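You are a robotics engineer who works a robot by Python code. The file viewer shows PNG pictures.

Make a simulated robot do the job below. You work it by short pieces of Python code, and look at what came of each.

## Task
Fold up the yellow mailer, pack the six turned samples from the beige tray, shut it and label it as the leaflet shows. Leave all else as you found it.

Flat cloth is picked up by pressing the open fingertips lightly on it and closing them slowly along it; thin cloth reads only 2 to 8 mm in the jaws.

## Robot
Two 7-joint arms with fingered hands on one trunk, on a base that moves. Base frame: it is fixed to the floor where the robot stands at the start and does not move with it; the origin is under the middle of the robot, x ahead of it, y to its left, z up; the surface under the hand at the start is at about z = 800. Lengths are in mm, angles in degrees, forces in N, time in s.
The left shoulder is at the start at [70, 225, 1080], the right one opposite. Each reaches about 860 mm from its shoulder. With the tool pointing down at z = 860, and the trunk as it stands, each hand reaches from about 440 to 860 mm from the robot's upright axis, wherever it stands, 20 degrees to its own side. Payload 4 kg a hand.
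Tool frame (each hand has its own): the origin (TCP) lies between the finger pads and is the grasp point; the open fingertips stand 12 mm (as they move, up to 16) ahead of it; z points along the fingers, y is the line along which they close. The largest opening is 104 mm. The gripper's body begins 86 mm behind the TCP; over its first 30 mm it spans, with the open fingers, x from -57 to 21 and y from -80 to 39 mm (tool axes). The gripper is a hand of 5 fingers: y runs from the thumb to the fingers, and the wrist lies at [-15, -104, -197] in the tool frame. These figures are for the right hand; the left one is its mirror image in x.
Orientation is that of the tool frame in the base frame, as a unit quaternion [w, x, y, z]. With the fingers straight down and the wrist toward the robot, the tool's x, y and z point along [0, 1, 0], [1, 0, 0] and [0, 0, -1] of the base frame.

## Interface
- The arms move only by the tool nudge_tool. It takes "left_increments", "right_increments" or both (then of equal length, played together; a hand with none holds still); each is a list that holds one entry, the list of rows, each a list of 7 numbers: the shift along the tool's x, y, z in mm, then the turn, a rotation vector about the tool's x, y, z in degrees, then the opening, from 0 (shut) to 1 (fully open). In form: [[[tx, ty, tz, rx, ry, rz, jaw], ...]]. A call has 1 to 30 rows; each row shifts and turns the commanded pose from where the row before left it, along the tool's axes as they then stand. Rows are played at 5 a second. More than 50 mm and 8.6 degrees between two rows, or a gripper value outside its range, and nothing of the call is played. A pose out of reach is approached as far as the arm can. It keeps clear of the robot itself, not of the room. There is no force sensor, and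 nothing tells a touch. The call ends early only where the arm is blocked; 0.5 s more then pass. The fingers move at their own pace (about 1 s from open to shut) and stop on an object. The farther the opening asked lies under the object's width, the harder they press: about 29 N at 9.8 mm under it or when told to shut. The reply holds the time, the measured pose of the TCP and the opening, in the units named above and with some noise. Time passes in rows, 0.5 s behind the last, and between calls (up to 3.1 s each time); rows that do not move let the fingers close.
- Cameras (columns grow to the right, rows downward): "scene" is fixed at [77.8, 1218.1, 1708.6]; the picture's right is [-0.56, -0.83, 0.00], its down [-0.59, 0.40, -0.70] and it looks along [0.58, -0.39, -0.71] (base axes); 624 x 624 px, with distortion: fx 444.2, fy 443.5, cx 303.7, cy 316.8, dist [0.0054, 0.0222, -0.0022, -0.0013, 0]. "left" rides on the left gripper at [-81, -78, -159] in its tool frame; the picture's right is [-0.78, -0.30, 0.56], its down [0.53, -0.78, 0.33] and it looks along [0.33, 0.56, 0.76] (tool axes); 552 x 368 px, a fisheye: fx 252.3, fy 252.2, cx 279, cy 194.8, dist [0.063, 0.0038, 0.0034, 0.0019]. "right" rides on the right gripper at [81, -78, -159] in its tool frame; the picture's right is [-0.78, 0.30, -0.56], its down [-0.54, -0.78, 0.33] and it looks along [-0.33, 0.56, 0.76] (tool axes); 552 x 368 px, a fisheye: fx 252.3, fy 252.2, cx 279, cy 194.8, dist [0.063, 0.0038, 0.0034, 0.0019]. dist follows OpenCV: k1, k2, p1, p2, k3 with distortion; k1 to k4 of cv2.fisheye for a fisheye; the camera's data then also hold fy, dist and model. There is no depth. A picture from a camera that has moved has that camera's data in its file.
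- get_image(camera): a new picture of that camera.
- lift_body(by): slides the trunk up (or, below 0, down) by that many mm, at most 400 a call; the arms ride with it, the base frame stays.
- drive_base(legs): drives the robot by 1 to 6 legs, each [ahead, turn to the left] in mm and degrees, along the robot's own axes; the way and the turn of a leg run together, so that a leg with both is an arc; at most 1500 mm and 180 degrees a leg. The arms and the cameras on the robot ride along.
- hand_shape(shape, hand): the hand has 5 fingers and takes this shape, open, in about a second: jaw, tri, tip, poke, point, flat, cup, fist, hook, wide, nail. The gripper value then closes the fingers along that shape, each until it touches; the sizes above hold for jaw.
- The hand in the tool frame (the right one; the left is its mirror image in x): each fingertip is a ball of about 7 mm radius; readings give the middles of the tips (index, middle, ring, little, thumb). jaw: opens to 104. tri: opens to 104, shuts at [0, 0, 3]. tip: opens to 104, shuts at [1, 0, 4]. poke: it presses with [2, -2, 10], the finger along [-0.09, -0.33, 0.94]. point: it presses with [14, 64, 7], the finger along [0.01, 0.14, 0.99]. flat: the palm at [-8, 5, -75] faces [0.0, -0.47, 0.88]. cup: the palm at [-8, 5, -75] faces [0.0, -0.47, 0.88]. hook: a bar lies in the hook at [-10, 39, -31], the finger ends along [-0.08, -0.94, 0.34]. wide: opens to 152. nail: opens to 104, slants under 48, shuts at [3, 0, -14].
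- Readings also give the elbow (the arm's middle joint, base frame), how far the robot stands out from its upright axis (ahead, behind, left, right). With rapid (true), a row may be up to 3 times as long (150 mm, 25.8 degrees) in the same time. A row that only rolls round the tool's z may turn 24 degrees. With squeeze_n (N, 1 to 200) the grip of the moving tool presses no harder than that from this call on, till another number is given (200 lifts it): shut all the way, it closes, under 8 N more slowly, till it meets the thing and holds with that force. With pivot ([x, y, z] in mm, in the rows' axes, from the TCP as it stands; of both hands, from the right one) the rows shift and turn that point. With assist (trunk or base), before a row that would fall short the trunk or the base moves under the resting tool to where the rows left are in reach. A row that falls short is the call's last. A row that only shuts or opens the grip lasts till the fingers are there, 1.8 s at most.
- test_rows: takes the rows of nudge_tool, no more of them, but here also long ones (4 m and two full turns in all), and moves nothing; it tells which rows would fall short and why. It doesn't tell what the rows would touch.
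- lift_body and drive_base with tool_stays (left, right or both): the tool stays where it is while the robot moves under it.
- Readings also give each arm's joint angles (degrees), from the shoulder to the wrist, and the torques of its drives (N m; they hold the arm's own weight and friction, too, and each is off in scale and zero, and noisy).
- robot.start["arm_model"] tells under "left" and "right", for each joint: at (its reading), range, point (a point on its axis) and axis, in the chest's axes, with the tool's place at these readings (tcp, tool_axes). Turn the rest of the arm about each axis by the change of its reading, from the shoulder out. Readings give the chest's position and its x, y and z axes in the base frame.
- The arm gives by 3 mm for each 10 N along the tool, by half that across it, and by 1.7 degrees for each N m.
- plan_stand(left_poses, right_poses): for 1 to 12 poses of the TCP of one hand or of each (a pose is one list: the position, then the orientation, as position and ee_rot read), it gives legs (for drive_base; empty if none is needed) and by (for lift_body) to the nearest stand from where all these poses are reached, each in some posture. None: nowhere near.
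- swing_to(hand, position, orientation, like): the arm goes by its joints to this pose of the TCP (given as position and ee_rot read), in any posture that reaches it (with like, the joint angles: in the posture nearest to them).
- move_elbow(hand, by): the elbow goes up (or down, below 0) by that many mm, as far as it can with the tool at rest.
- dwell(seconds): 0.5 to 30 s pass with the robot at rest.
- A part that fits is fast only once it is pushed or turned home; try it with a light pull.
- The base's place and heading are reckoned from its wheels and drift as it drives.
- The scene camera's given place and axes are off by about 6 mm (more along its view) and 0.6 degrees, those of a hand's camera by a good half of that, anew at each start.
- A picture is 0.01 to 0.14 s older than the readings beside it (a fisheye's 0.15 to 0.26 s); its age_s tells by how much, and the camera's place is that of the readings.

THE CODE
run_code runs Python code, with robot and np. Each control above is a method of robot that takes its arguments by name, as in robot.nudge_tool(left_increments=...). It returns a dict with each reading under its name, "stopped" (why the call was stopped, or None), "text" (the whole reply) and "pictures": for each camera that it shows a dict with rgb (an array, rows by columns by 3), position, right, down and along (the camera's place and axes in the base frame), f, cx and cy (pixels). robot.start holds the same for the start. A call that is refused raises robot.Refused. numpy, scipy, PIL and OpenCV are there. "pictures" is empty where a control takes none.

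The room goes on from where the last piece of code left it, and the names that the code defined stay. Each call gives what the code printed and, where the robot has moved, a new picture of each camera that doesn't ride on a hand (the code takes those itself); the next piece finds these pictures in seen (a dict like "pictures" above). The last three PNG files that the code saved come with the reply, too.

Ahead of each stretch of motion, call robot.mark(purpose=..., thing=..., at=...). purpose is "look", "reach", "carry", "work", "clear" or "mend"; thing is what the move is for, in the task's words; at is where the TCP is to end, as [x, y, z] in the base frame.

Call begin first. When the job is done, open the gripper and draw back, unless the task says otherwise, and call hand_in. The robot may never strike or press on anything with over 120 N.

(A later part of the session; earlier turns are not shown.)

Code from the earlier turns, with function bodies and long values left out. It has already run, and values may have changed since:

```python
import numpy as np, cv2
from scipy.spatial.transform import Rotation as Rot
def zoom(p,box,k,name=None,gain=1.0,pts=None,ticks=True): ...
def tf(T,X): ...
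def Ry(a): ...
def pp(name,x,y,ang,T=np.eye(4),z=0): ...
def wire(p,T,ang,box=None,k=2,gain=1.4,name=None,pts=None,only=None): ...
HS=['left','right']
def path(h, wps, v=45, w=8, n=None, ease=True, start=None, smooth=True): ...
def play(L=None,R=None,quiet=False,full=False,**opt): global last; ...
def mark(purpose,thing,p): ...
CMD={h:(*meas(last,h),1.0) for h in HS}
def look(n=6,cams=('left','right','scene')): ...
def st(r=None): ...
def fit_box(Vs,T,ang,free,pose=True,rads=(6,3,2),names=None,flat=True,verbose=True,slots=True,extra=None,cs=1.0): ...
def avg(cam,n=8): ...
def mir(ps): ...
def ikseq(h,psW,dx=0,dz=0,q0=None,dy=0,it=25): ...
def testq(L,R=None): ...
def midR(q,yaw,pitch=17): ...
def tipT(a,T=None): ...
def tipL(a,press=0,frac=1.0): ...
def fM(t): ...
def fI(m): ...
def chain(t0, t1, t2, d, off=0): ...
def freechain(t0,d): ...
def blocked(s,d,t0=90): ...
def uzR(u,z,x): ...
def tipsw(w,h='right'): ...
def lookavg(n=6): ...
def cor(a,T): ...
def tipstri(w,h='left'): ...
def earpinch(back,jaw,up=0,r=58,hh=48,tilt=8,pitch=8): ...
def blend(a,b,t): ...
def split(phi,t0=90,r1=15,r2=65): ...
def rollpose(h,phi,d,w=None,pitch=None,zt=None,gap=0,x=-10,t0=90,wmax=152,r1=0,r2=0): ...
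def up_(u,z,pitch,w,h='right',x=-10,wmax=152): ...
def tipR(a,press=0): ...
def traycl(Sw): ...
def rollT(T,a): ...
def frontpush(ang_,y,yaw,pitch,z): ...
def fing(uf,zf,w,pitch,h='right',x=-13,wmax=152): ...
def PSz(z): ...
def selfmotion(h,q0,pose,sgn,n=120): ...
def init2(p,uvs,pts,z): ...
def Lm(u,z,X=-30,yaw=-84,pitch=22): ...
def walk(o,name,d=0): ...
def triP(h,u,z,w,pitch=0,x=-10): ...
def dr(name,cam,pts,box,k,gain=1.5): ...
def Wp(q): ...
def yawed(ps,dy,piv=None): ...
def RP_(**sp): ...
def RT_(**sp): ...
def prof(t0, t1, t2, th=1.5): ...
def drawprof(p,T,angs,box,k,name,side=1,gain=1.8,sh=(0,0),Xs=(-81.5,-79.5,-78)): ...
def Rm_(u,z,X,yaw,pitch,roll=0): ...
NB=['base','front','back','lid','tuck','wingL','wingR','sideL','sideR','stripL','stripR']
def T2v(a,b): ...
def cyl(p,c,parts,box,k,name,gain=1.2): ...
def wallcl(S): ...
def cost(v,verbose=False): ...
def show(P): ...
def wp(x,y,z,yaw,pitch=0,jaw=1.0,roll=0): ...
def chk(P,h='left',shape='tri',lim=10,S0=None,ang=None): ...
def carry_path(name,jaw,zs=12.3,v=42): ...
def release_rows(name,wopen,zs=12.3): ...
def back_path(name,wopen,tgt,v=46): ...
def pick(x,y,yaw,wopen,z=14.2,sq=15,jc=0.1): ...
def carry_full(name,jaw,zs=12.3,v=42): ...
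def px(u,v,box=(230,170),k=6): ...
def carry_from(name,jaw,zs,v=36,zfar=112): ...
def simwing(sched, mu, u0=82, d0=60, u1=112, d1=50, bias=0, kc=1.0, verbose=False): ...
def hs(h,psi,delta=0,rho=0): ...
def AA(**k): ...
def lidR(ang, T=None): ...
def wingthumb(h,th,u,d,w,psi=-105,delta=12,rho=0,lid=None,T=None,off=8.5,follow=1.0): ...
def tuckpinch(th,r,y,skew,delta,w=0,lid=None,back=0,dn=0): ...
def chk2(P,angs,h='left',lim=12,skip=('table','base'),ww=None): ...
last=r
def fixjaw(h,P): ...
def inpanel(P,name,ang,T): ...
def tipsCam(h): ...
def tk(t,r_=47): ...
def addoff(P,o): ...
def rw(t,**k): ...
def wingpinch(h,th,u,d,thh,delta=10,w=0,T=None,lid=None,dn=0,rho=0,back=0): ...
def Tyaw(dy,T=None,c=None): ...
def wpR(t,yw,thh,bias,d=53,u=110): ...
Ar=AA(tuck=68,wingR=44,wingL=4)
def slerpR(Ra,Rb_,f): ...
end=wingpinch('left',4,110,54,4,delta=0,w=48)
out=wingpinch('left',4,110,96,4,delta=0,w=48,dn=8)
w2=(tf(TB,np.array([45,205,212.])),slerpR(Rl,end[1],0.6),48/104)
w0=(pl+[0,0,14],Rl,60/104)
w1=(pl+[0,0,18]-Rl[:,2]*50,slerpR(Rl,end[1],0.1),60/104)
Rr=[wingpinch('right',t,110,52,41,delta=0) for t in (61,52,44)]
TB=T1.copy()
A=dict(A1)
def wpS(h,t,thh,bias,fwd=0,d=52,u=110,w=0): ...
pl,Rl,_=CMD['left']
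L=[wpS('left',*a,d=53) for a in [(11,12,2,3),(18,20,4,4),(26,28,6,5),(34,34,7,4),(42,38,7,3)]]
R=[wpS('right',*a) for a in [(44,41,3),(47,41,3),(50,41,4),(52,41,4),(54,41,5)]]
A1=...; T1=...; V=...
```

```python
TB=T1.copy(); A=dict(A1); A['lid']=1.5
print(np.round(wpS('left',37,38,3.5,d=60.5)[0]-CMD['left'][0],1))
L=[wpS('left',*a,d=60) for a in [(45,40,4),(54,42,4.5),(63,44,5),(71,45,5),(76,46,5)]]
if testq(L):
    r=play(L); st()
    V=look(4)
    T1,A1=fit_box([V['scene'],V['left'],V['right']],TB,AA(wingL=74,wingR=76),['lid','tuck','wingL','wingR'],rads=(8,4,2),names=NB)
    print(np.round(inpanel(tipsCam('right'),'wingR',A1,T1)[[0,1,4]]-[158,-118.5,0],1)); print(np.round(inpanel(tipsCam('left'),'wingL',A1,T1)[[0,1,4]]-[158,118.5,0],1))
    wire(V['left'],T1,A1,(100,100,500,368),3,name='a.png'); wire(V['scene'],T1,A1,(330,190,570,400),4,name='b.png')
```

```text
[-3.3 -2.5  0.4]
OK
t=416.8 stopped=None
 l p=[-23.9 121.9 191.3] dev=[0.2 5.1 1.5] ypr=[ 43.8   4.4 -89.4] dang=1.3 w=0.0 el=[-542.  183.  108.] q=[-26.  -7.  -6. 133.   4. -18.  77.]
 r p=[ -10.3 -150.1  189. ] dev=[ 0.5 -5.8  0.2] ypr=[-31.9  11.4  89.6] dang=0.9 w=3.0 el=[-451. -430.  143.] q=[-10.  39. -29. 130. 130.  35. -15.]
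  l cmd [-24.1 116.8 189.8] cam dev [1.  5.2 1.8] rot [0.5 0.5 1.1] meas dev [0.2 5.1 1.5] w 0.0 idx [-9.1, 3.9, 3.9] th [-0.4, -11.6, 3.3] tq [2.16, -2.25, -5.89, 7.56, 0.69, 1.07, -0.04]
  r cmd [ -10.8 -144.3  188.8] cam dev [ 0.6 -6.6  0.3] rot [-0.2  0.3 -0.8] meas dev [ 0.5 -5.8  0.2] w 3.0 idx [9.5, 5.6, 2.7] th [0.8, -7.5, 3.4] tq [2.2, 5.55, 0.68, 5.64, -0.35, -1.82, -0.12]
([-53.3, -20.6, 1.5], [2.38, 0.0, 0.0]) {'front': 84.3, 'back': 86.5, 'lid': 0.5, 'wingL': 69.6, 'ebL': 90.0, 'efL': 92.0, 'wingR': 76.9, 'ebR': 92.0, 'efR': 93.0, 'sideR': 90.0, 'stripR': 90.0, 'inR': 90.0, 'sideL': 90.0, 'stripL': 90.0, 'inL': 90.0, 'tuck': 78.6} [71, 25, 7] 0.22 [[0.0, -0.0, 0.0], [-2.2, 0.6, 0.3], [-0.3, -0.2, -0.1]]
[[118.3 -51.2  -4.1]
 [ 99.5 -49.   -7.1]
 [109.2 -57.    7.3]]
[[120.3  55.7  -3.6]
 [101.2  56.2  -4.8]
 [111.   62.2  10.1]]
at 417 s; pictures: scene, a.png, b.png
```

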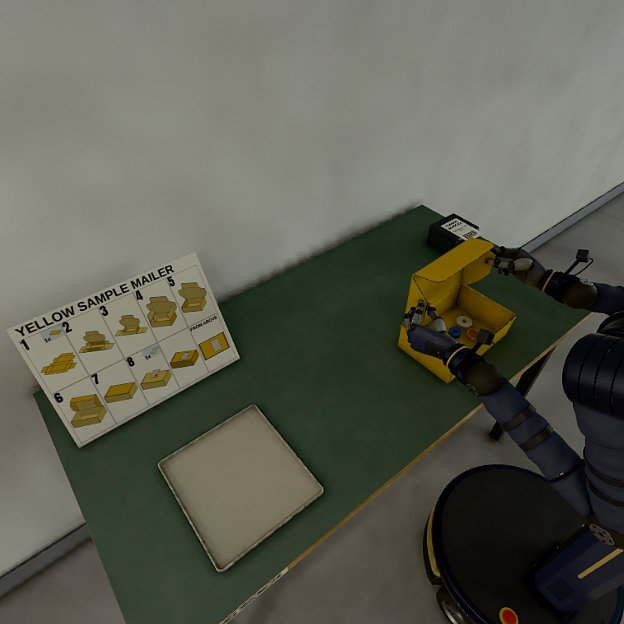

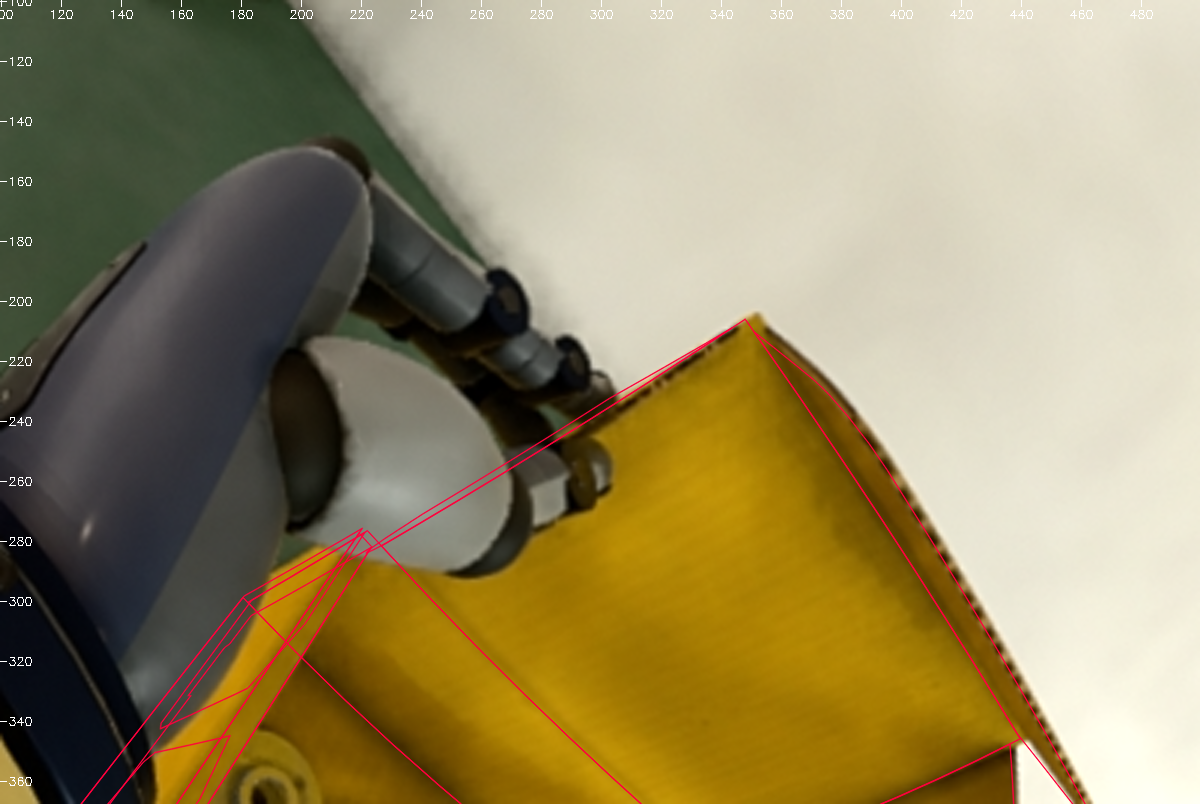

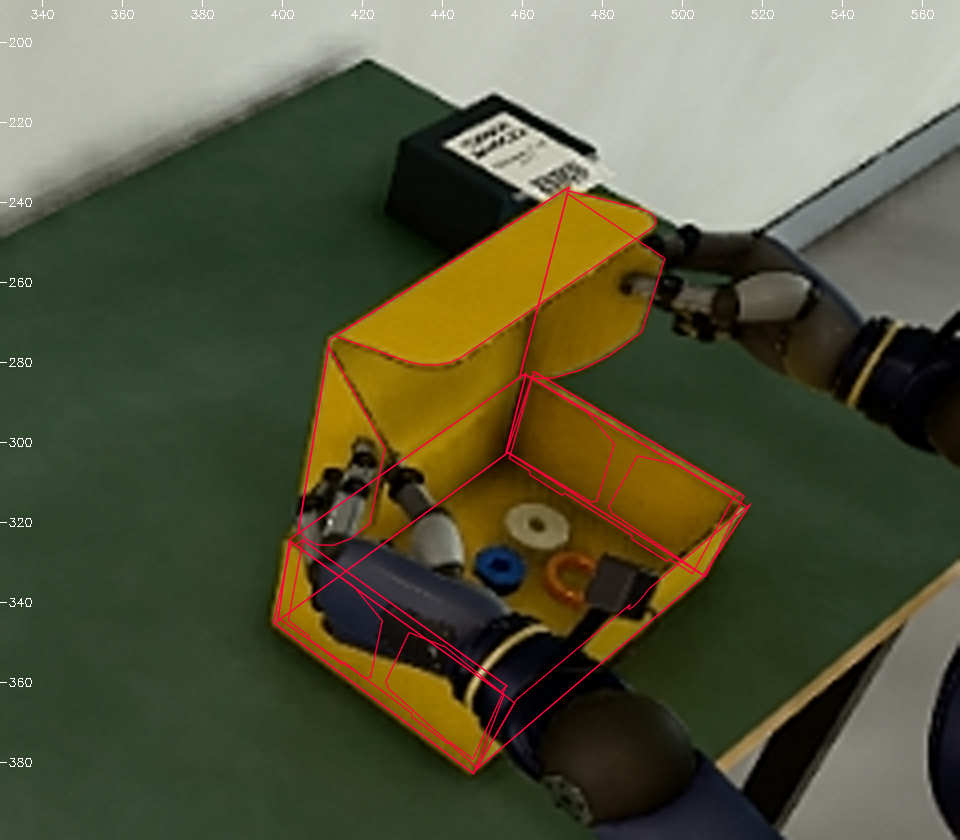

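```python
TB=T1.copy(); A=dict(A1); A['lid']=1.5
def wingfing(h,th,u,d,thh,w=40,delta=0,rot=0,lid=None,T=None,off=8.0,bias=0):
    T=TB if T is None else T; s=1 if h=='left' else -1; k='wingL' if s>0 else 'wingR'; a=AA(**{k:th})
    if lid is not None: a['lid']=lid
    c=np.ravel(pp(k,158+u,s*(118.5+d),a,T,z=-off))+T[:3,:3]@np.array([0,-s*bias,0]); R=T[:3,:3]@Ry(-rot)@hs(h,-90+thh,delta)
    return (c-R@np.array([0,w/2+7.5,3.9]),R,w/104)
seq=[(58,110,54,42,0,0,0),(59,111,53,36,1,-1,0),(62,112,52,29,2,-3,0.5),(66,113,51,22,4,-5,1),(72,114,49.5,15,6,-7,2),(78,115,48,8,8,-9,2.5),(85,116,47,2,9,-11,3),(91,116,46,-3,10,-12,3),(95,116,45,-5,10,-12,3)]
P={h:[wingfing(h,t,u,d,thh,delta=de,rot=ro,bias=b) for t,u,d,thh,de,ro,b in seq] for h in HS}
for h in HS:
    print(h,np.round(P[h][0][0]-CMD[h][0],1),chk2(P[h],[AA(wingL=s_[0],wingR=s_[0]) for s_ in seq],h),ikseq(h,P[h]))
lids=list(range(5,56,5))
C={h:[wingfing(h,95,116,45,-5,delta=10,rot=-12+l*0.6,bias=3,lid=l) for l in lids] for h in HS}
for h in HS: print(h,chk2(C[h],[AA(wingL=95,wingR=95,lid=l) for l in lids],h,lim=15),ikseq(h,P[h]+C[h]))
testq(P['left']+C['left'],P['right']+C['right'])
```

```text
left [-9.5  1.9 -0.6] {'middle-wingL': -2, 'index-wingL': -5} (array([ 39,  23, 117,   9,  66,  90,  85]), np.float64(0.0), array([  6,  60, -26, 123,  98, -22,  50]), array([-372.,  502.,  238.]))
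right [-11.4 -13.5   0.4] {'middle-wingR': -2, 'index-wingR': -5} (array([ 59,  69,  85,  13,  39,  69, 125]), np.float64(0.0), array([  5,  46, -11, 114, 103, -46,  39]), array([-385., -466.,  180.]))
left {'middle-wingL': -2, 'index-wingL': -6, 'thumb-front': 9, 'thumb-efL': 12, 'thumb-sideL': 9, 'thumb-stripL': 6, 'thumb-inL': 9} (array([ 39,  23, 117,   9,  58,  59,  85]), np.float64(0.0), array([-24,  11,   8, 114, 106, -56, -24]), array([-524.,  289.,  104.]))
right {'middle-wingR': -2, 'index-wingR': -6, 'thumb-front': 9, 'thumb-efR': 12, 'thumb-sideR': 9, 'thumb-stripR': 6, 'thumb-inR': 9} (array([ 50,  37,  85,  13,  39,  48, 125]), np.float64(0.0), array([-16,  14,  12, 107, 109, -67, -22]), array([-493., -310.,   95.]))
OK
at 417 s; pictures: scene
```

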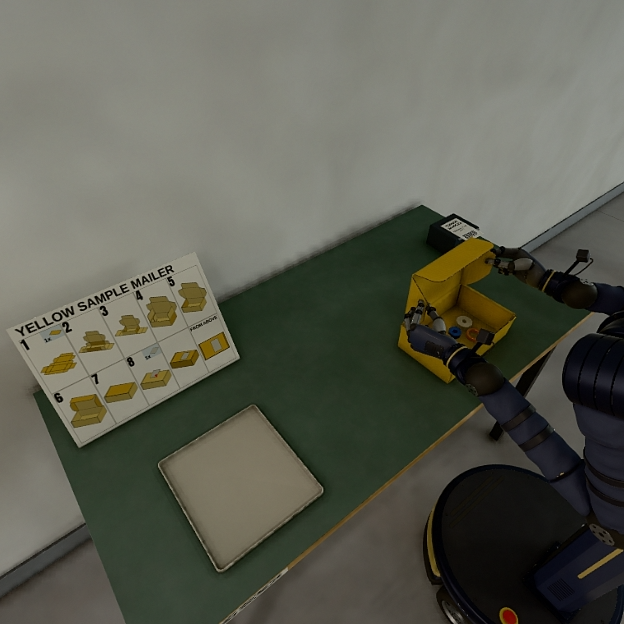

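```python
seq=[(59,111,53,39,0,-1,0),(62,112,52,32,1,-3,0.5),(66,113,51,25,2,-5,1),(71,114,50,18,3,-7,1.5),(77,115,49,11,4,-9,2),(83,116,48,4,5,-11,2.5),(89,117,46.5,-2,5,-12,3),(94,118,45,-6,5,-13,3)]
P={h:[wingfing(h,t,u,d,thh,delta=de,rot=ro,bias=b) for t,u,d,thh,de,ro,b in seq] for h in HS}
op={h:[(CMD[h][0],CMD[h][1],40/104)] for h in HS}
mark('work','both wings of the lid',P['left'][-1][0])
r=play(op['left']+P['left'],op['right']+P['right']); st()
V=look(4)
T1,A1=fit_box([V['scene'],V['left'],V['right']],TB,AA(wingL=93,wingR=93,lid=4),['lid','tuck','wingL','wingR'],rads=(8,4,2),names=NB)
print(np.round(inpanel(tipsCam('right'),'wingR',A1,T1)[[0,1,4]]-[158,-118.5,0],1)); print(np.round(inpanel(tipsCam('left'),'wingL',A1,T1)[[0,1,4]]-[158,118.5,0],1))
wire(V['left'],T1,A1,(100,100,500,368),3,name='a.png'); wire(V['scene'],T1,A1,(330,190,570,400),4,name='b.png'); wire(V['right'],T1,A1,(50,100,450,368),3,name='c.png')
```

```text
t=420.4 stopped=None
 l p=[-37.9 110.2 207.4] dev=[2.  3.1 3.6] ypr=[ 70.5 -74.2 -76.5] dang=0.5 w=40.4 el=[-376.  504.  240.] q=[  6.  60. -27. 121. 112. -20.  40.]
 r p=[ -29.  -149.5  205.1] dev=[ 0.4 -2.8  1.3] ypr=[-66.4 -75.3  76.1] dang=0.6 w=39.2 el=[-362. -524.  275.] q=[ 20.  66. -40. 112. 142. -27.  14.]
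  l cmd [-39.9 107.2 203.8] cam dev [2.1 0.6 4. ] rot [0.2 0.1 0.4] meas dev [2.  3.1 3.6] w 40.4 idx [-8.8, 27.3, 3.1] th [-0.5, -28.1, 3.5] tq [9.28, 8.46, 5.95, 5.85, 0.45, 0.41, -0.06]
  r cmd [ -29.4 -146.8  203.8] cam dev [-0.8 -2.6 -1.1] rot [-0.3  0.5 -0.1] meas dev [ 0.4 -2.8  1.3] w 39.2 idx [7.3, 28.0, 3.7] th [-0.1, -28.2, 3.1] tq [5.0, 10.66, 6.69, 3.33, 0.35, -0.24, -0.02]
([-53.7, -21.8, 1.5], [1.54, 0.0, 0.0]) {'front': 84.3, 'back': 86.5, 'lid': 5.5, 'wingL': 98.7, 'ebL': 90.0, 'efL': 92.0, 'wingR': 100.8, 'ebR': 92.0, 'efR': 93.0, 'sideR': 90.0, 'stripR': 90.0, 'inR': 90.0, 'sideL': 90.0, 'stripL': 90.0, 'inL': 90.0, 'tuck': 74.7} [84, 75, 76] 0.29 [[0.0, 0.1, 0.1], [-1.6, 0.4, 0.4], [-0.6, -0.8, -1.0]]
[[126.4 -32.6  -8.3]
 [110.9 -37.5 -10.7]
 [134.3 -85.8 -26.3]]
[[133.4  32.9  -9.7]
 [115.4  38.2 -10.9]
 [139.7  87.  -22.9]]
at 421 s; pictures: scene, a.png, b.png, c.png
```

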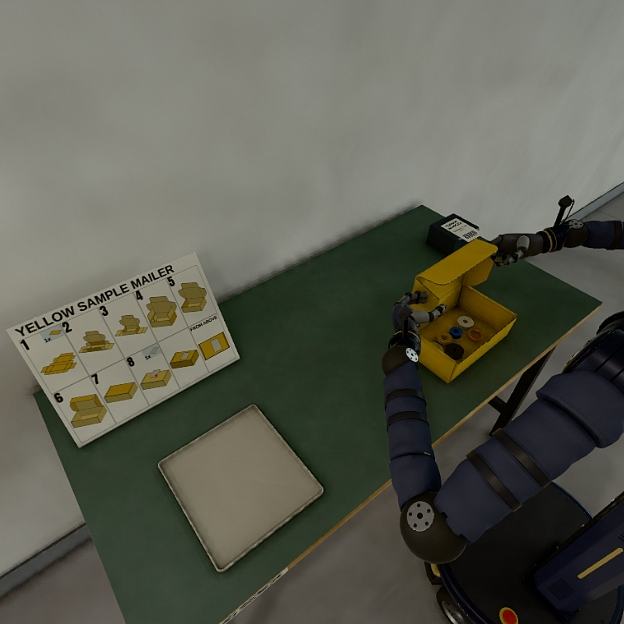

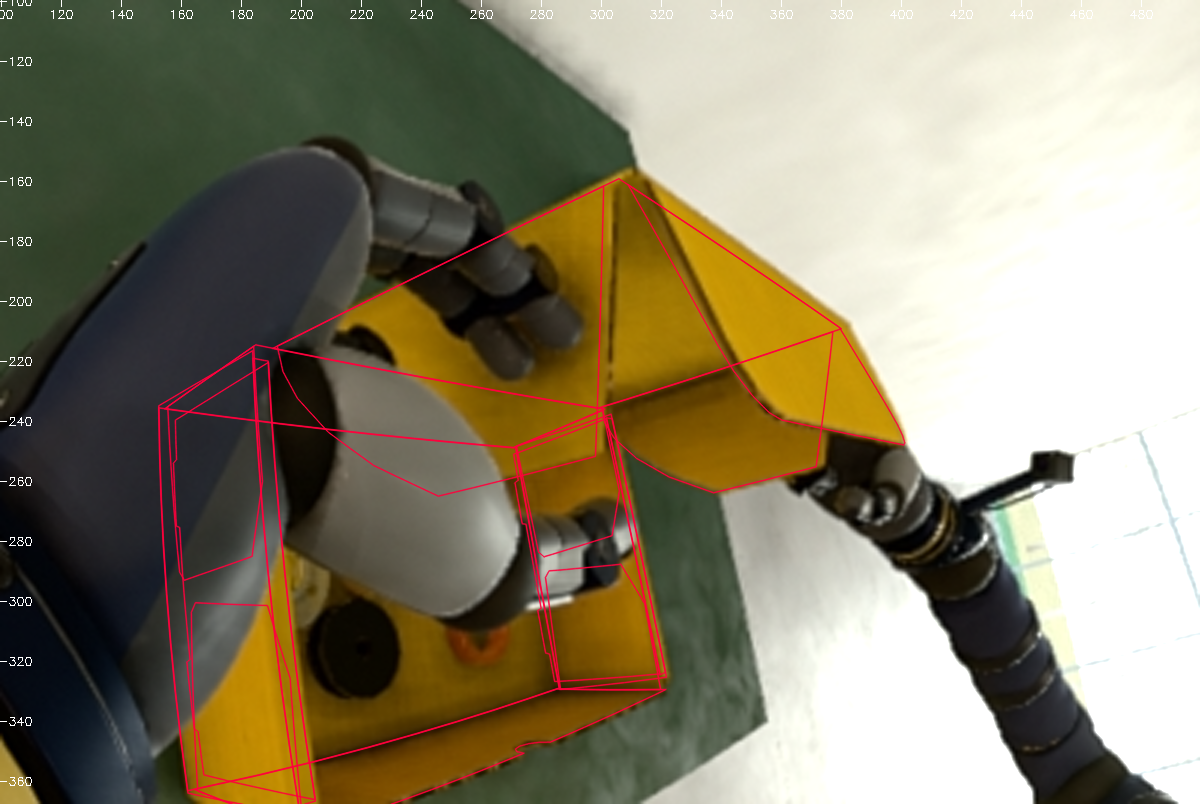

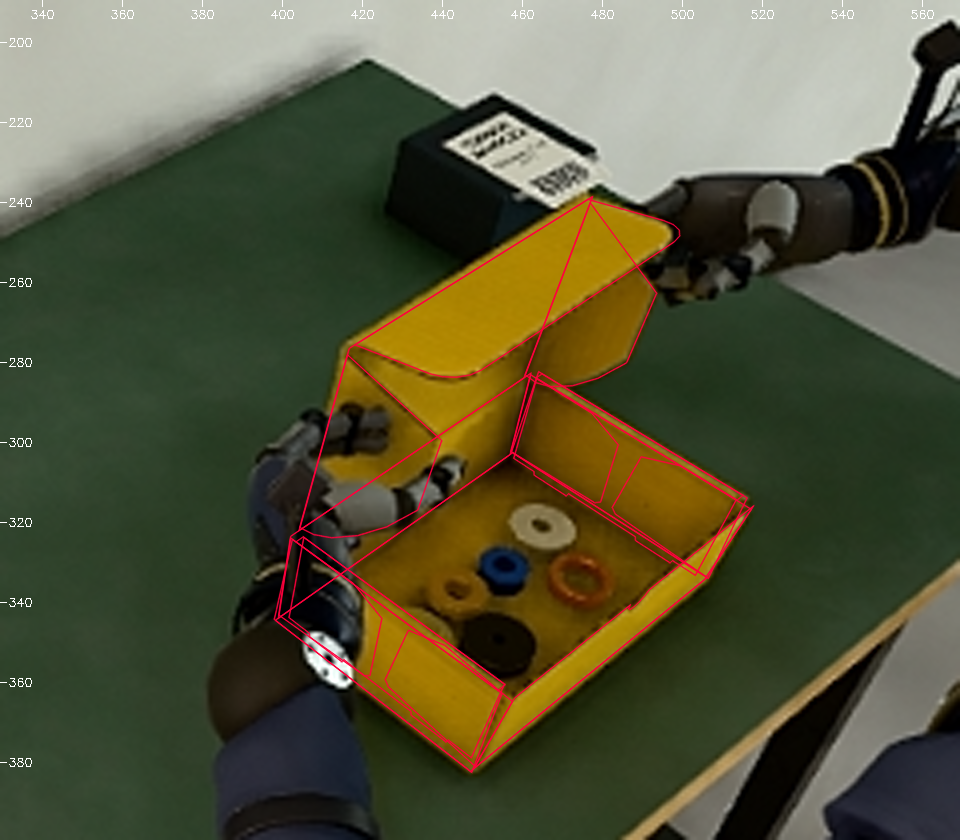

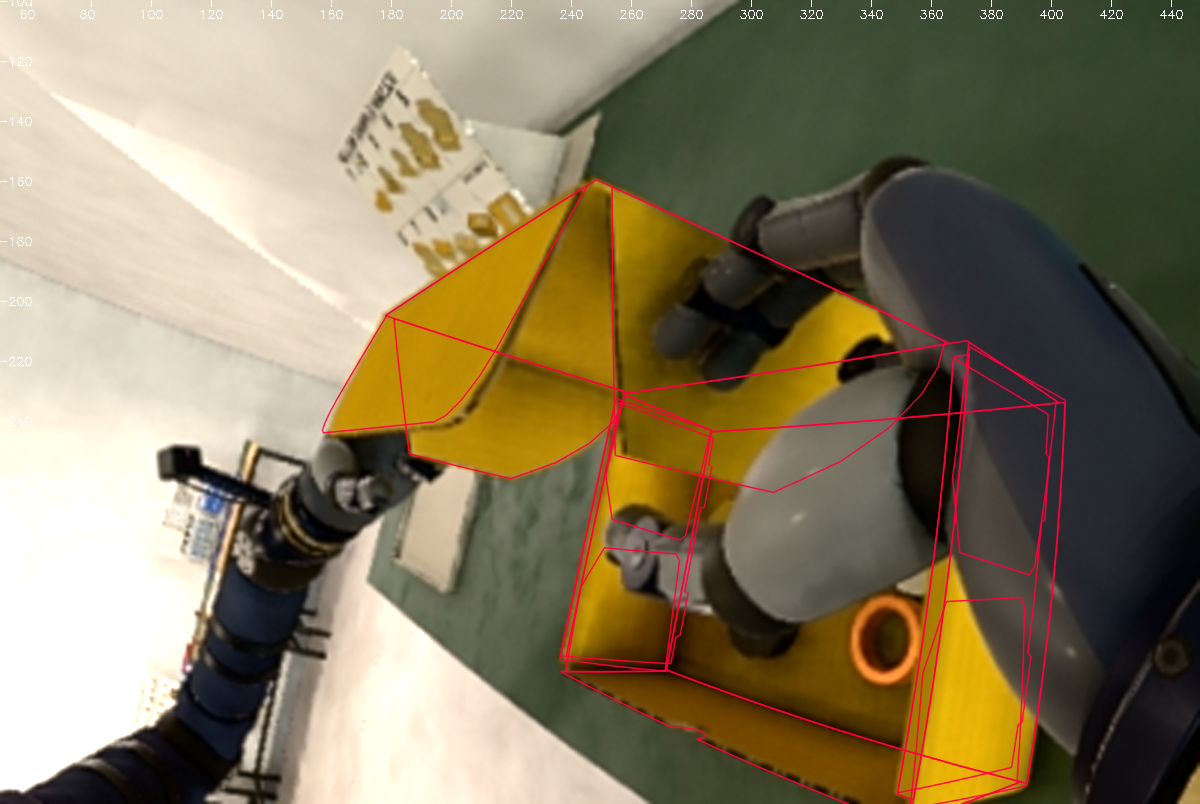

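```python
TB=T1.copy(); A=dict(A1)
HG=np.ravel(pp('lid',158,0,A,TB)); AX=TB[:3,:3]@np.array([0,-1.,0])
def rotH(dl): return Rot.from_rotvec(AX*np.radians(dl)).as_matrix()
FO=np.array([0,27.5,3.6]); C0={h:CMD[h] for h in HS}
def closep(h,dl,out=0,f=0.6):
    p,R_,j=C0[h]; s=1 if h=='left' else -1; c=p+R_@FO; c=HG+rotH(dl)@(c-HG)+TB[:3,:3]@np.array([0,s*out,0]); R2=rotH(dl*f)@R_; return (c-R2@FO,R2,j)
dls=[2,5,9,14,19,24,28]
C={h:[closep(h,d,min(d/8,1)*1.0) for d in dls] for h in HS}
print(np.round(C['left'][-1][0]-C0['left'][0]))
mark('work','lid of the mailer',closep('left',50)[0])
if testq(C['left'],C['right']):
    r=play(C['left'],C['right']); st()
    V=look(4)
    T1,A1=fit_box([V['scene'],V['left'],V['right']],TB,AA(wingL=97,wingR=97,lid=A['lid']+26),['lid','tuck','wingL','wingR'],rads=(8,4,2),names=NB)
    print(np.round(inpanel(tipsCam('right'),'wingR',A1,T1)[[0,1,4]]-[158,-118.5,0],1)); print(np.round(inpanel(tipsCam('left'),'wingL',A1,T1)[[0,1,4]]-[158,118.5,0],1))
    wire(V['left'],T1,A1,(100,100,500,368),3,name='a.png'); zoom(V['scene'],(370,220,550,400),5,'b.png',1.4); wire(V['right'],T1,A1,(50,100,450,368),3,name='c.png')
```

```text
[-52.  -0. -42.]
OK
t=422.4 stopped=None
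 l p=[-91.1 107.1 164.4] dev=[0.6 0.3 2.5] ypr=[-38.8  35.4 -83.5] dang=0.2 w=40.5 el=[-465.  444.  168.] q=[-18.  42.  -8. 121. 119. -29.   1.]
 r p=[ -82.5 -152.1  163.7] dev=[-0.9 -2.9  0.1] ypr=[39.9 31.9 83.3] dang=0.3 w=39.3 el=[-435. -490.  203.] q=[ -9.  53. -15. 114. 140. -34. -12.]
  l cmd [-91.8 106.8 161.9] cam dev [-0.2 -0.1  3.2] rot [0.2 0.1 0.1] meas dev [0.6 0.3 2.5] w 40.5 idx [-8.2, 26.7, 3.0] th [-0.5, -28.1, 3.5] tq [5.13, 7.87, 3.78, 6.11, 0.58, 0.09, 0.09]
  r cmd [ -81.6 -149.2  163.6] cam dev [-0.1 -2.2 -0.6] rot [-0.1  0.2 -0.3] meas dev [-0.9 -2.9  0.1] w 39.3 idx [7.3, 28.0, 3.7] th [-0.1, -28.2, 3.1] tq [3.13, 11.39, 5.62, 3.43, 0.45, -0.19, -0.01]
([-53.9, -22.3, 1.5], [1.35, 0.0, 0.0]) {'front': 84.3, 'back': 86.5, 'lid': 35.5, 'wingL': 87.6, 'ebL': 90.0, 'efL': 92.0, 'wingR': 124.2, 'ebR': 92.0, 'efR': 93.0, 'sideR': 90.0, 'stripR': 90.0, 'inR': 90.0, 'sideL': 90.0, 'stripL': 90.0, 'inL': 90.0, 'tuck': 74.7} [31, 11, 12] 0.2 [[-0.1, -0.1, 0.0], [0.2, 0.6, -0.3], [-1.0, 1.5, -1.0]]
[[127.2 -20.9 -17.1]
 [113.3 -27.2 -23.1]
 [147.2 -59.9 -53. ]]
[[132.6  30.   -4. ]
 [116.5  38.5  -4. ]
 [151.7  81.9  -6.8]]
at 422 s; pictures: scene, a.png, b.png, c.png
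```

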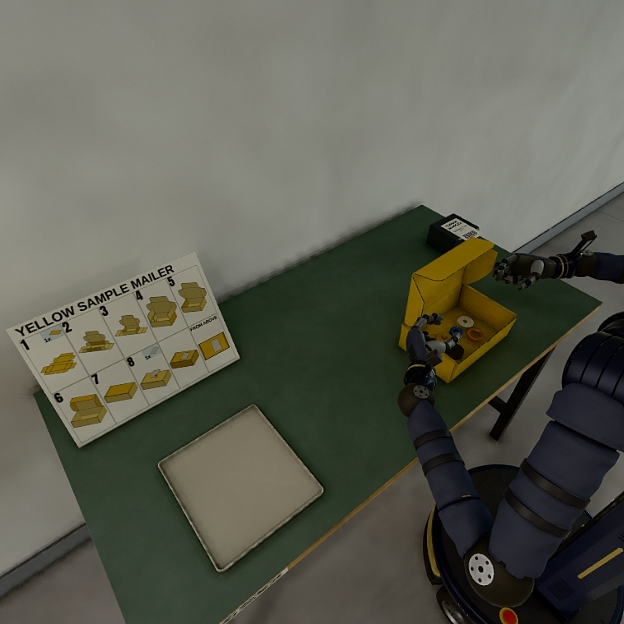

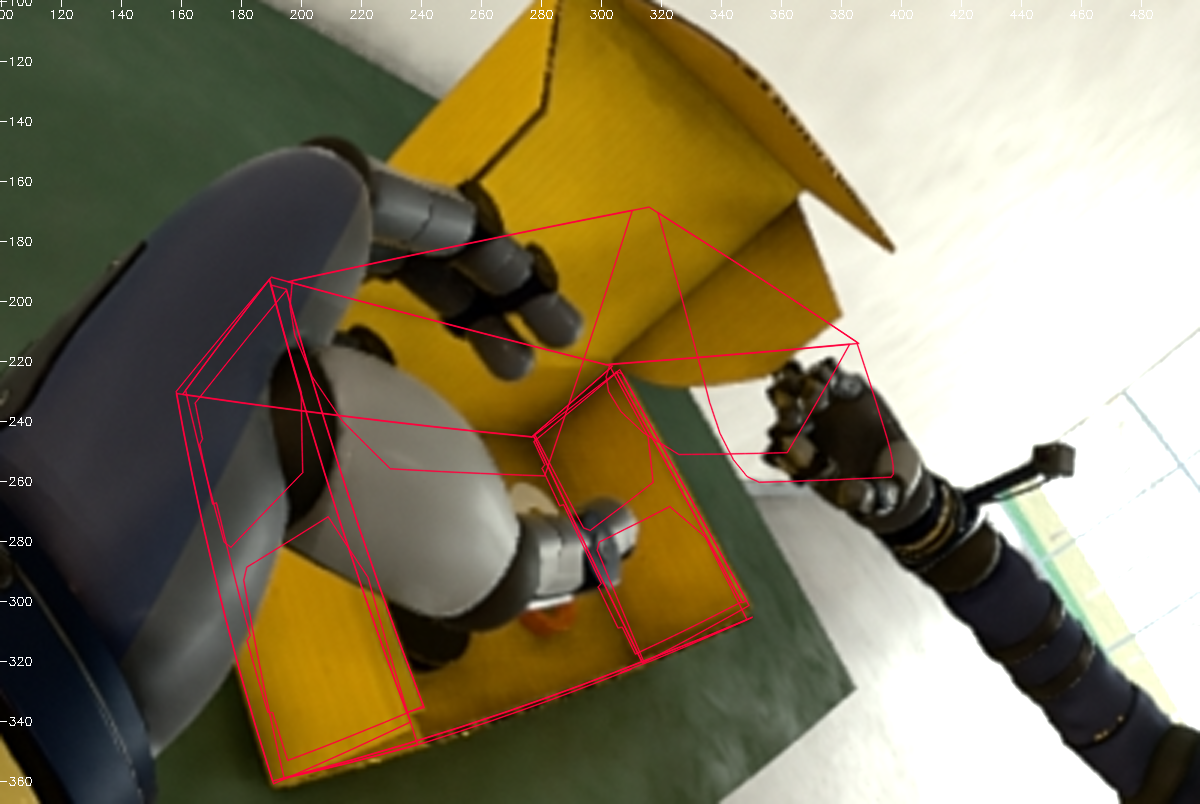

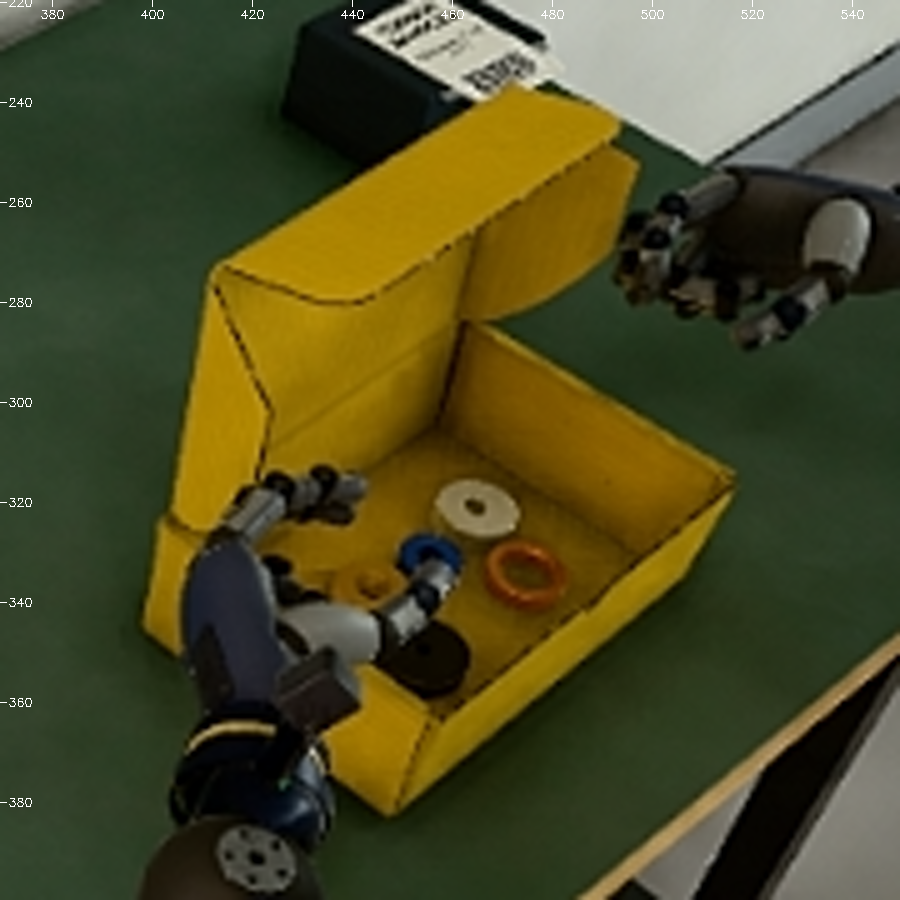

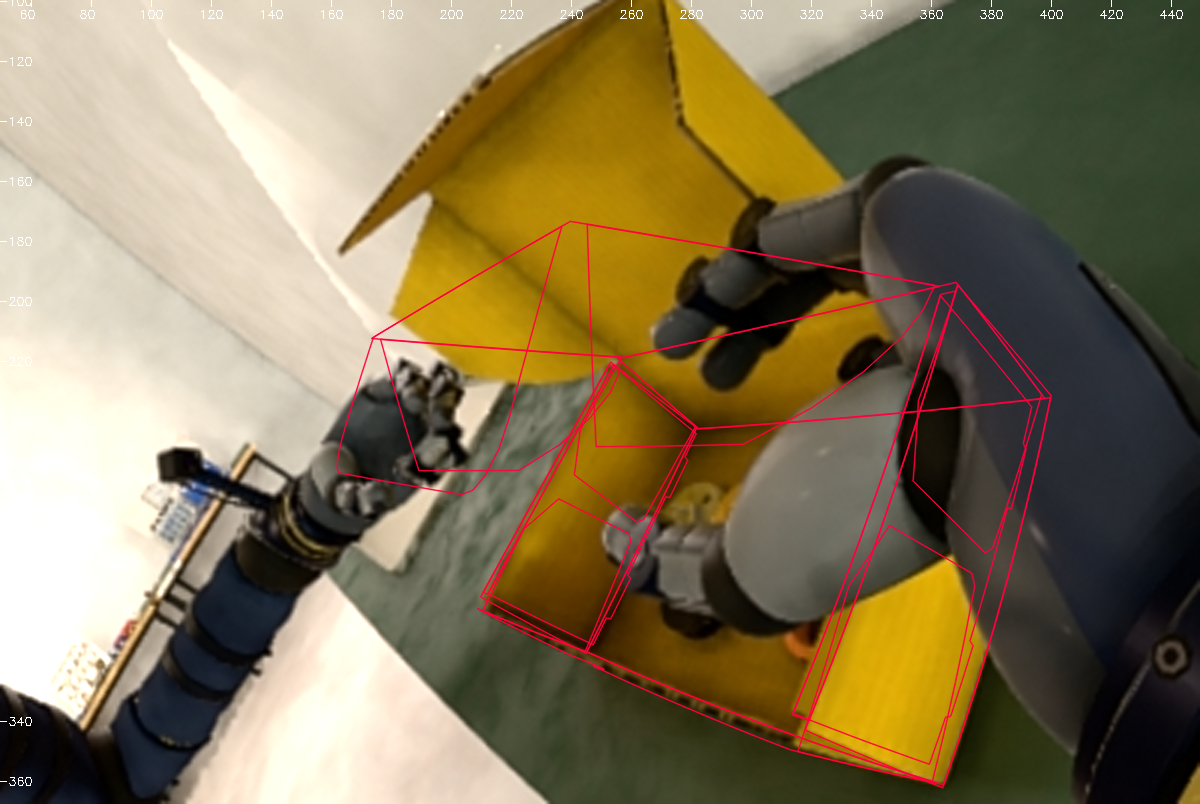

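```python
V=look(5)
T1,A1=fit_box([V['scene'],V['left'],V['right']],TB,AA(wingL=75,wingR=75,lid=2,tuck=75),['lid','tuck','wingL','wingR','front','back'],rads=(8,4,2),names=NB)
wire(V['left'],T1,A1,(100,0,500,368),3,name='a.png'); wire(V['right'],T1,A1,(50,0,450,368),3,name='c.png')
zoom(V['left'],(270,195,350,265),12,'b.png',1.8)
```

```text
([-41.5, -20.4, 1.5], [1.9, 0.0, 0.0]) {'front': 75.5, 'back': 95.8, 'lid': -9.3, 'wingL': 64.3, 'ebL': 90.0, 'efL': 92.0, 'wingR': 66.1, 'ebR': 92.0, 'efR': 93.0, 'sideR': 90.0, 'stripR': 90.0, 'inR': 90.0, 'sideL': 90.0, 'stripL': 90.0, 'inL': 90.0, 'tuck': 78.0} [93, 73, 69] 0.27 [[0.0, 0.0, 0.1], [-2.6, -0.0, -0.2], [-1.0, -0.2, -2.4]]
at 422 s; pictures: a.png, c.png, b.png
```

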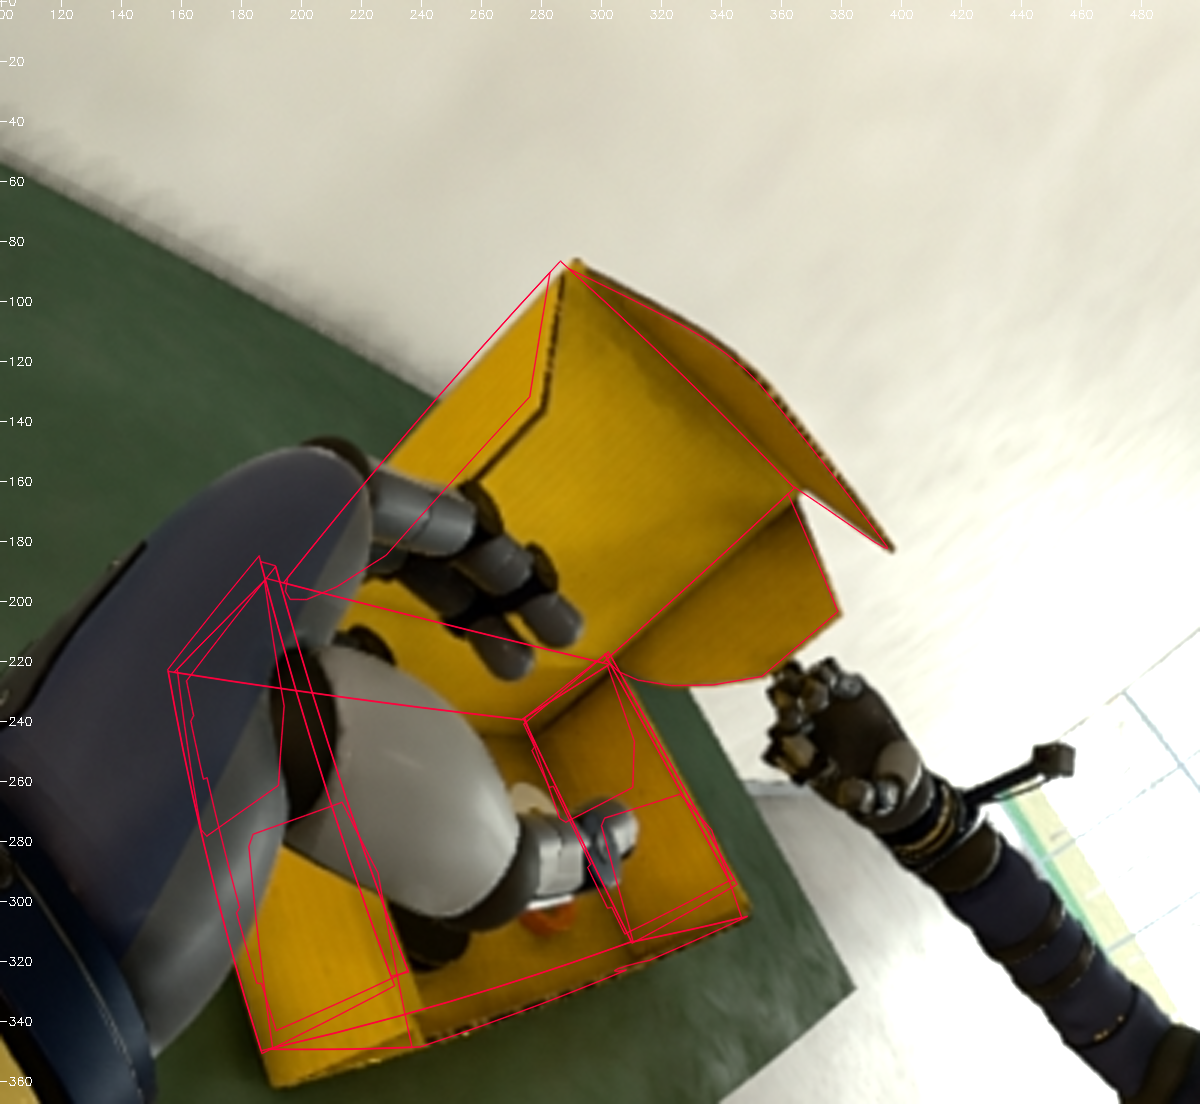

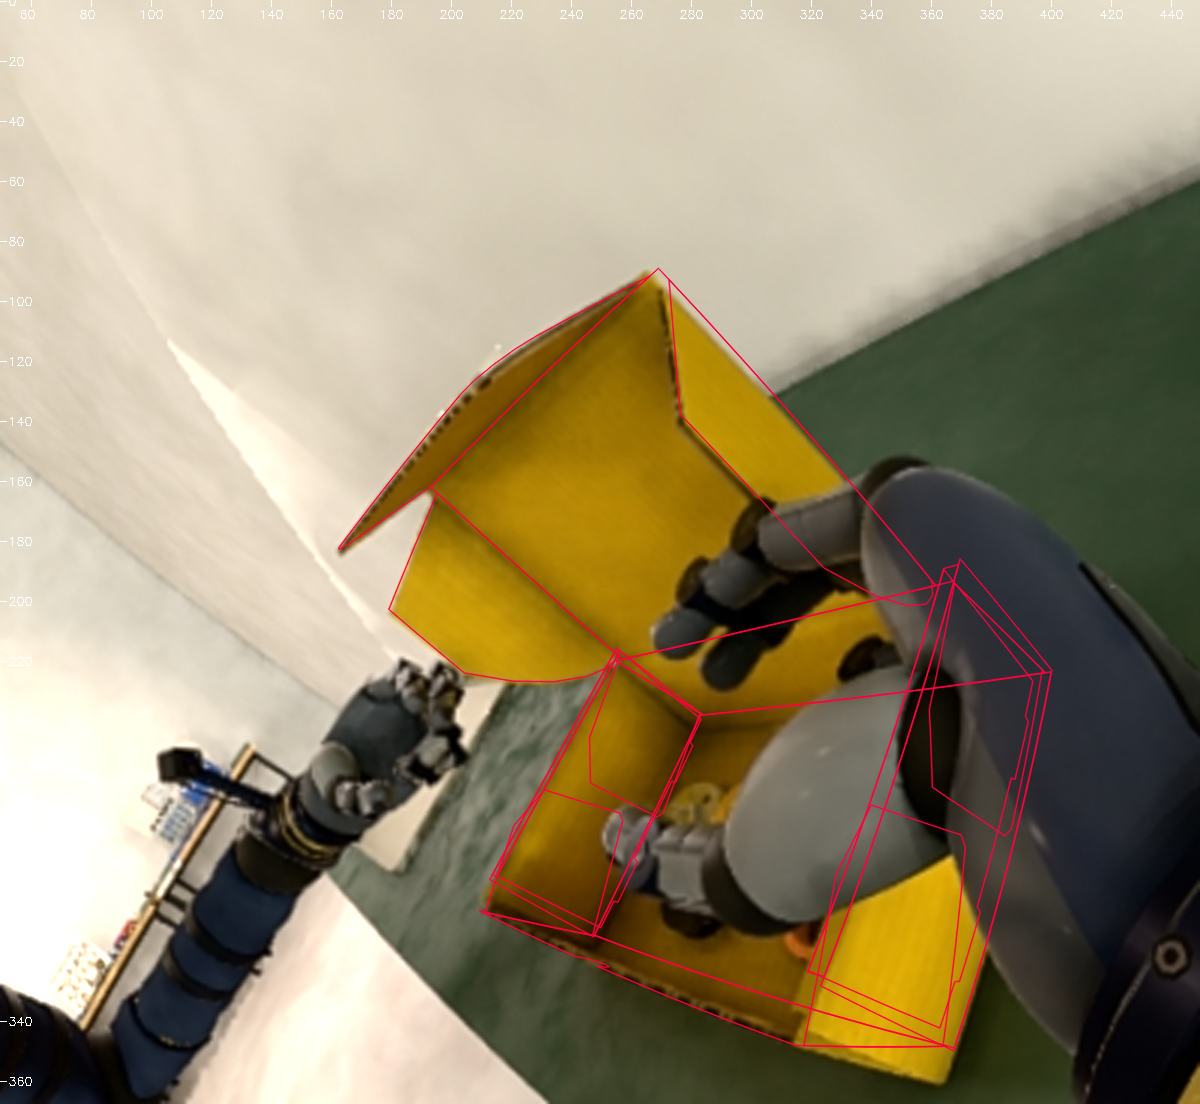

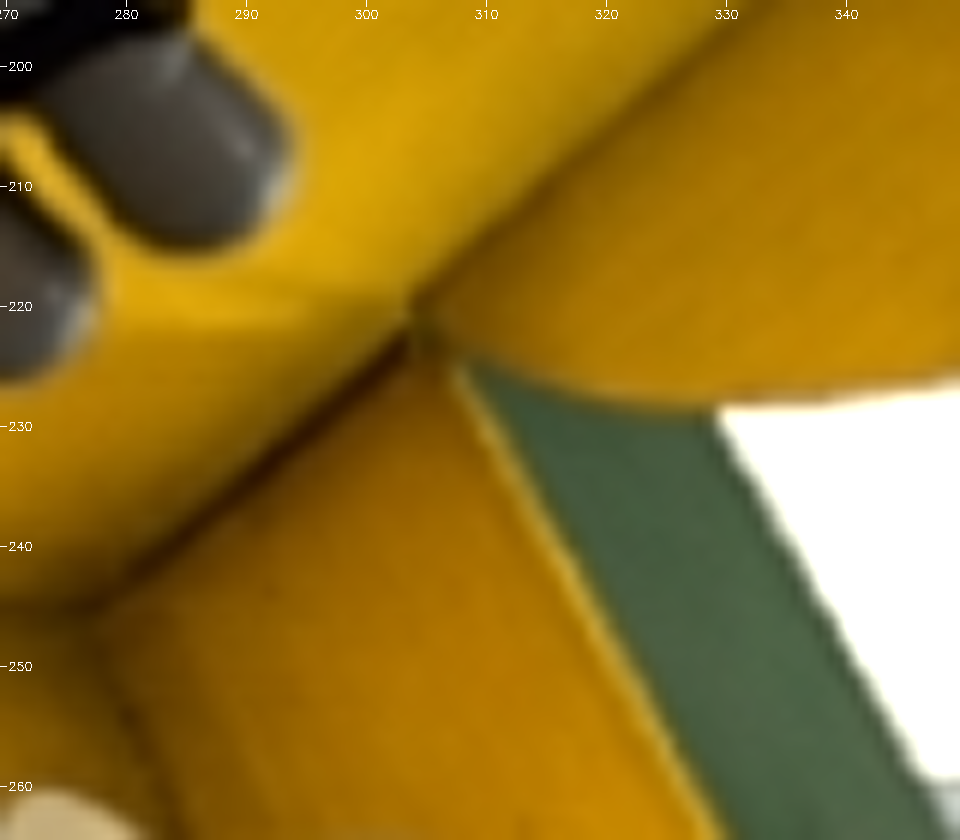

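```python
T1,A1=fit_box([V['scene'],V['left'],V['right']],TB,AA(wingL=66,wingR=66,lid=0.5,tuck=77),['lid','tuck','wingL','wingR'],rads=(4,3,2),names=NB)
wire(V['scene'],T1,A1,(370,220,550,400),5,name='b.png')
TB=T1.copy(); A=dict(A1)
def th2(h,th,u=120,d=42,lid=None,bias=0,off=8.3,psi=-110,delta=8,rho=0,follow=0.8,w=40):
    s=1 if h=='left' else -1; p,R_,j=wingthumb(h,th,u,d,w,psi=psi,delta=delta,rho=rho,lid=lid,off=off,follow=follow); return (p+TB[:3,:3]@np.array([0,-s*bias,0]),R_,j)
P={};F={};C={}
for h in HS:
    s=1 if h=='left' else -1; p0,R0,j=CMD[h]; e=th2(h,66,d=48,off=14)
    w1=(p0+[22,s*38,12],slerpR(R0,e[1],0.25),j); w2=(e[0]+[-8,s*26,-2],slerpR(R0,e[1],0.9),j)
    P[h]=path(h,[w1,w2,e],n=9)
    ths=(66,74,82,89,95); F[h]=[th2(h,t,d=np.interp(t,[66,95],[47,42]),bias=(t-66)/29*2) for t in ths]
    lids=[4,8,13,18,23,28,33,38,43,48,53]; C[h]=[th2(h,95,lid=l,bias=2) for l in lids]
    print(h,chk2(P[h],A,h),chk2(F[h],[AA(wingL=t,wingR=t) for t in ths],h),chk2(C[h],[AA(wingL=95,wingR=95,lid=l) for l in lids],h,lim=20),ikseq(h,P[h]+F[h]+C[h]))
testq(P['left']+F['left']+C['left'],P['right']+F['right']+C['right'])
```

```text
([-54.5, -21.7, 1.5], [1.54, 0.0, 0.0]) {'front': 84.3, 'back': 86.5, 'lid': -0.3, 'wingL': 64.4, 'ebL': 90.0, 'efL': 92.0, 'wingR': 65.2, 'ebR': 92.0, 'efR': 93.0, 'sideR': 90.0, 'stripR': 90.0, 'inR': 90.0, 'sideL': 90.0, 'stripL': 90.0, 'inL': 90.0, 'tuck': 78.6} [94, 77, 63] 0.24 [[0.0, 0.0, 0.0], [-2.0, 0.7, -1.0], [-0.3, -1.3, -1.2]]
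left {'middle-wingL': 6, 'index-wingL': 3, 'thumb-wingL': 3, 'middle-lid': 12, 'index-lid': 9} {'middle-lid': 1, 'index-lid': 0, 'thumb-wingL': -4, 'middle-wingL': 4, 'index-wingL': 3} {'middle-lid': -2, 'index-lid': 0, 'thumb-wingL': -4, 'middle-wingL': 10, 'index-wingL': 12} (array([ 48,  40, 139,  24,  54,  44, 140]), np.float64(0.0), array([ -4,  17,   4, 105, 109, -68, -32]), array([-415.,  317.,   90.]))
right {'middle-wingR': 4, 'index-wingR': 2, 'middle-lid': 12, 'index-lid': 9, 'thumb-wingR': 4} {'middle-lid': 1, 'index-lid': 0, 'thumb-wingR': -4, 'middle-wingR': 4, 'index-wingR': 3} {'middle-lid': -2, 'index-lid': 0, 'thumb-wingR': -4, 'middle-wingR': 10, 'index-wingR': 12} (array([ 55,  42, 139,  31,  45,  37, 139]), np.float64(0.0), array([  1,  19,   4,  98, 113, -76, -33]), array([-396., -339.,   96.]))
OK
at 422 s; pictures: scene, b.png
```

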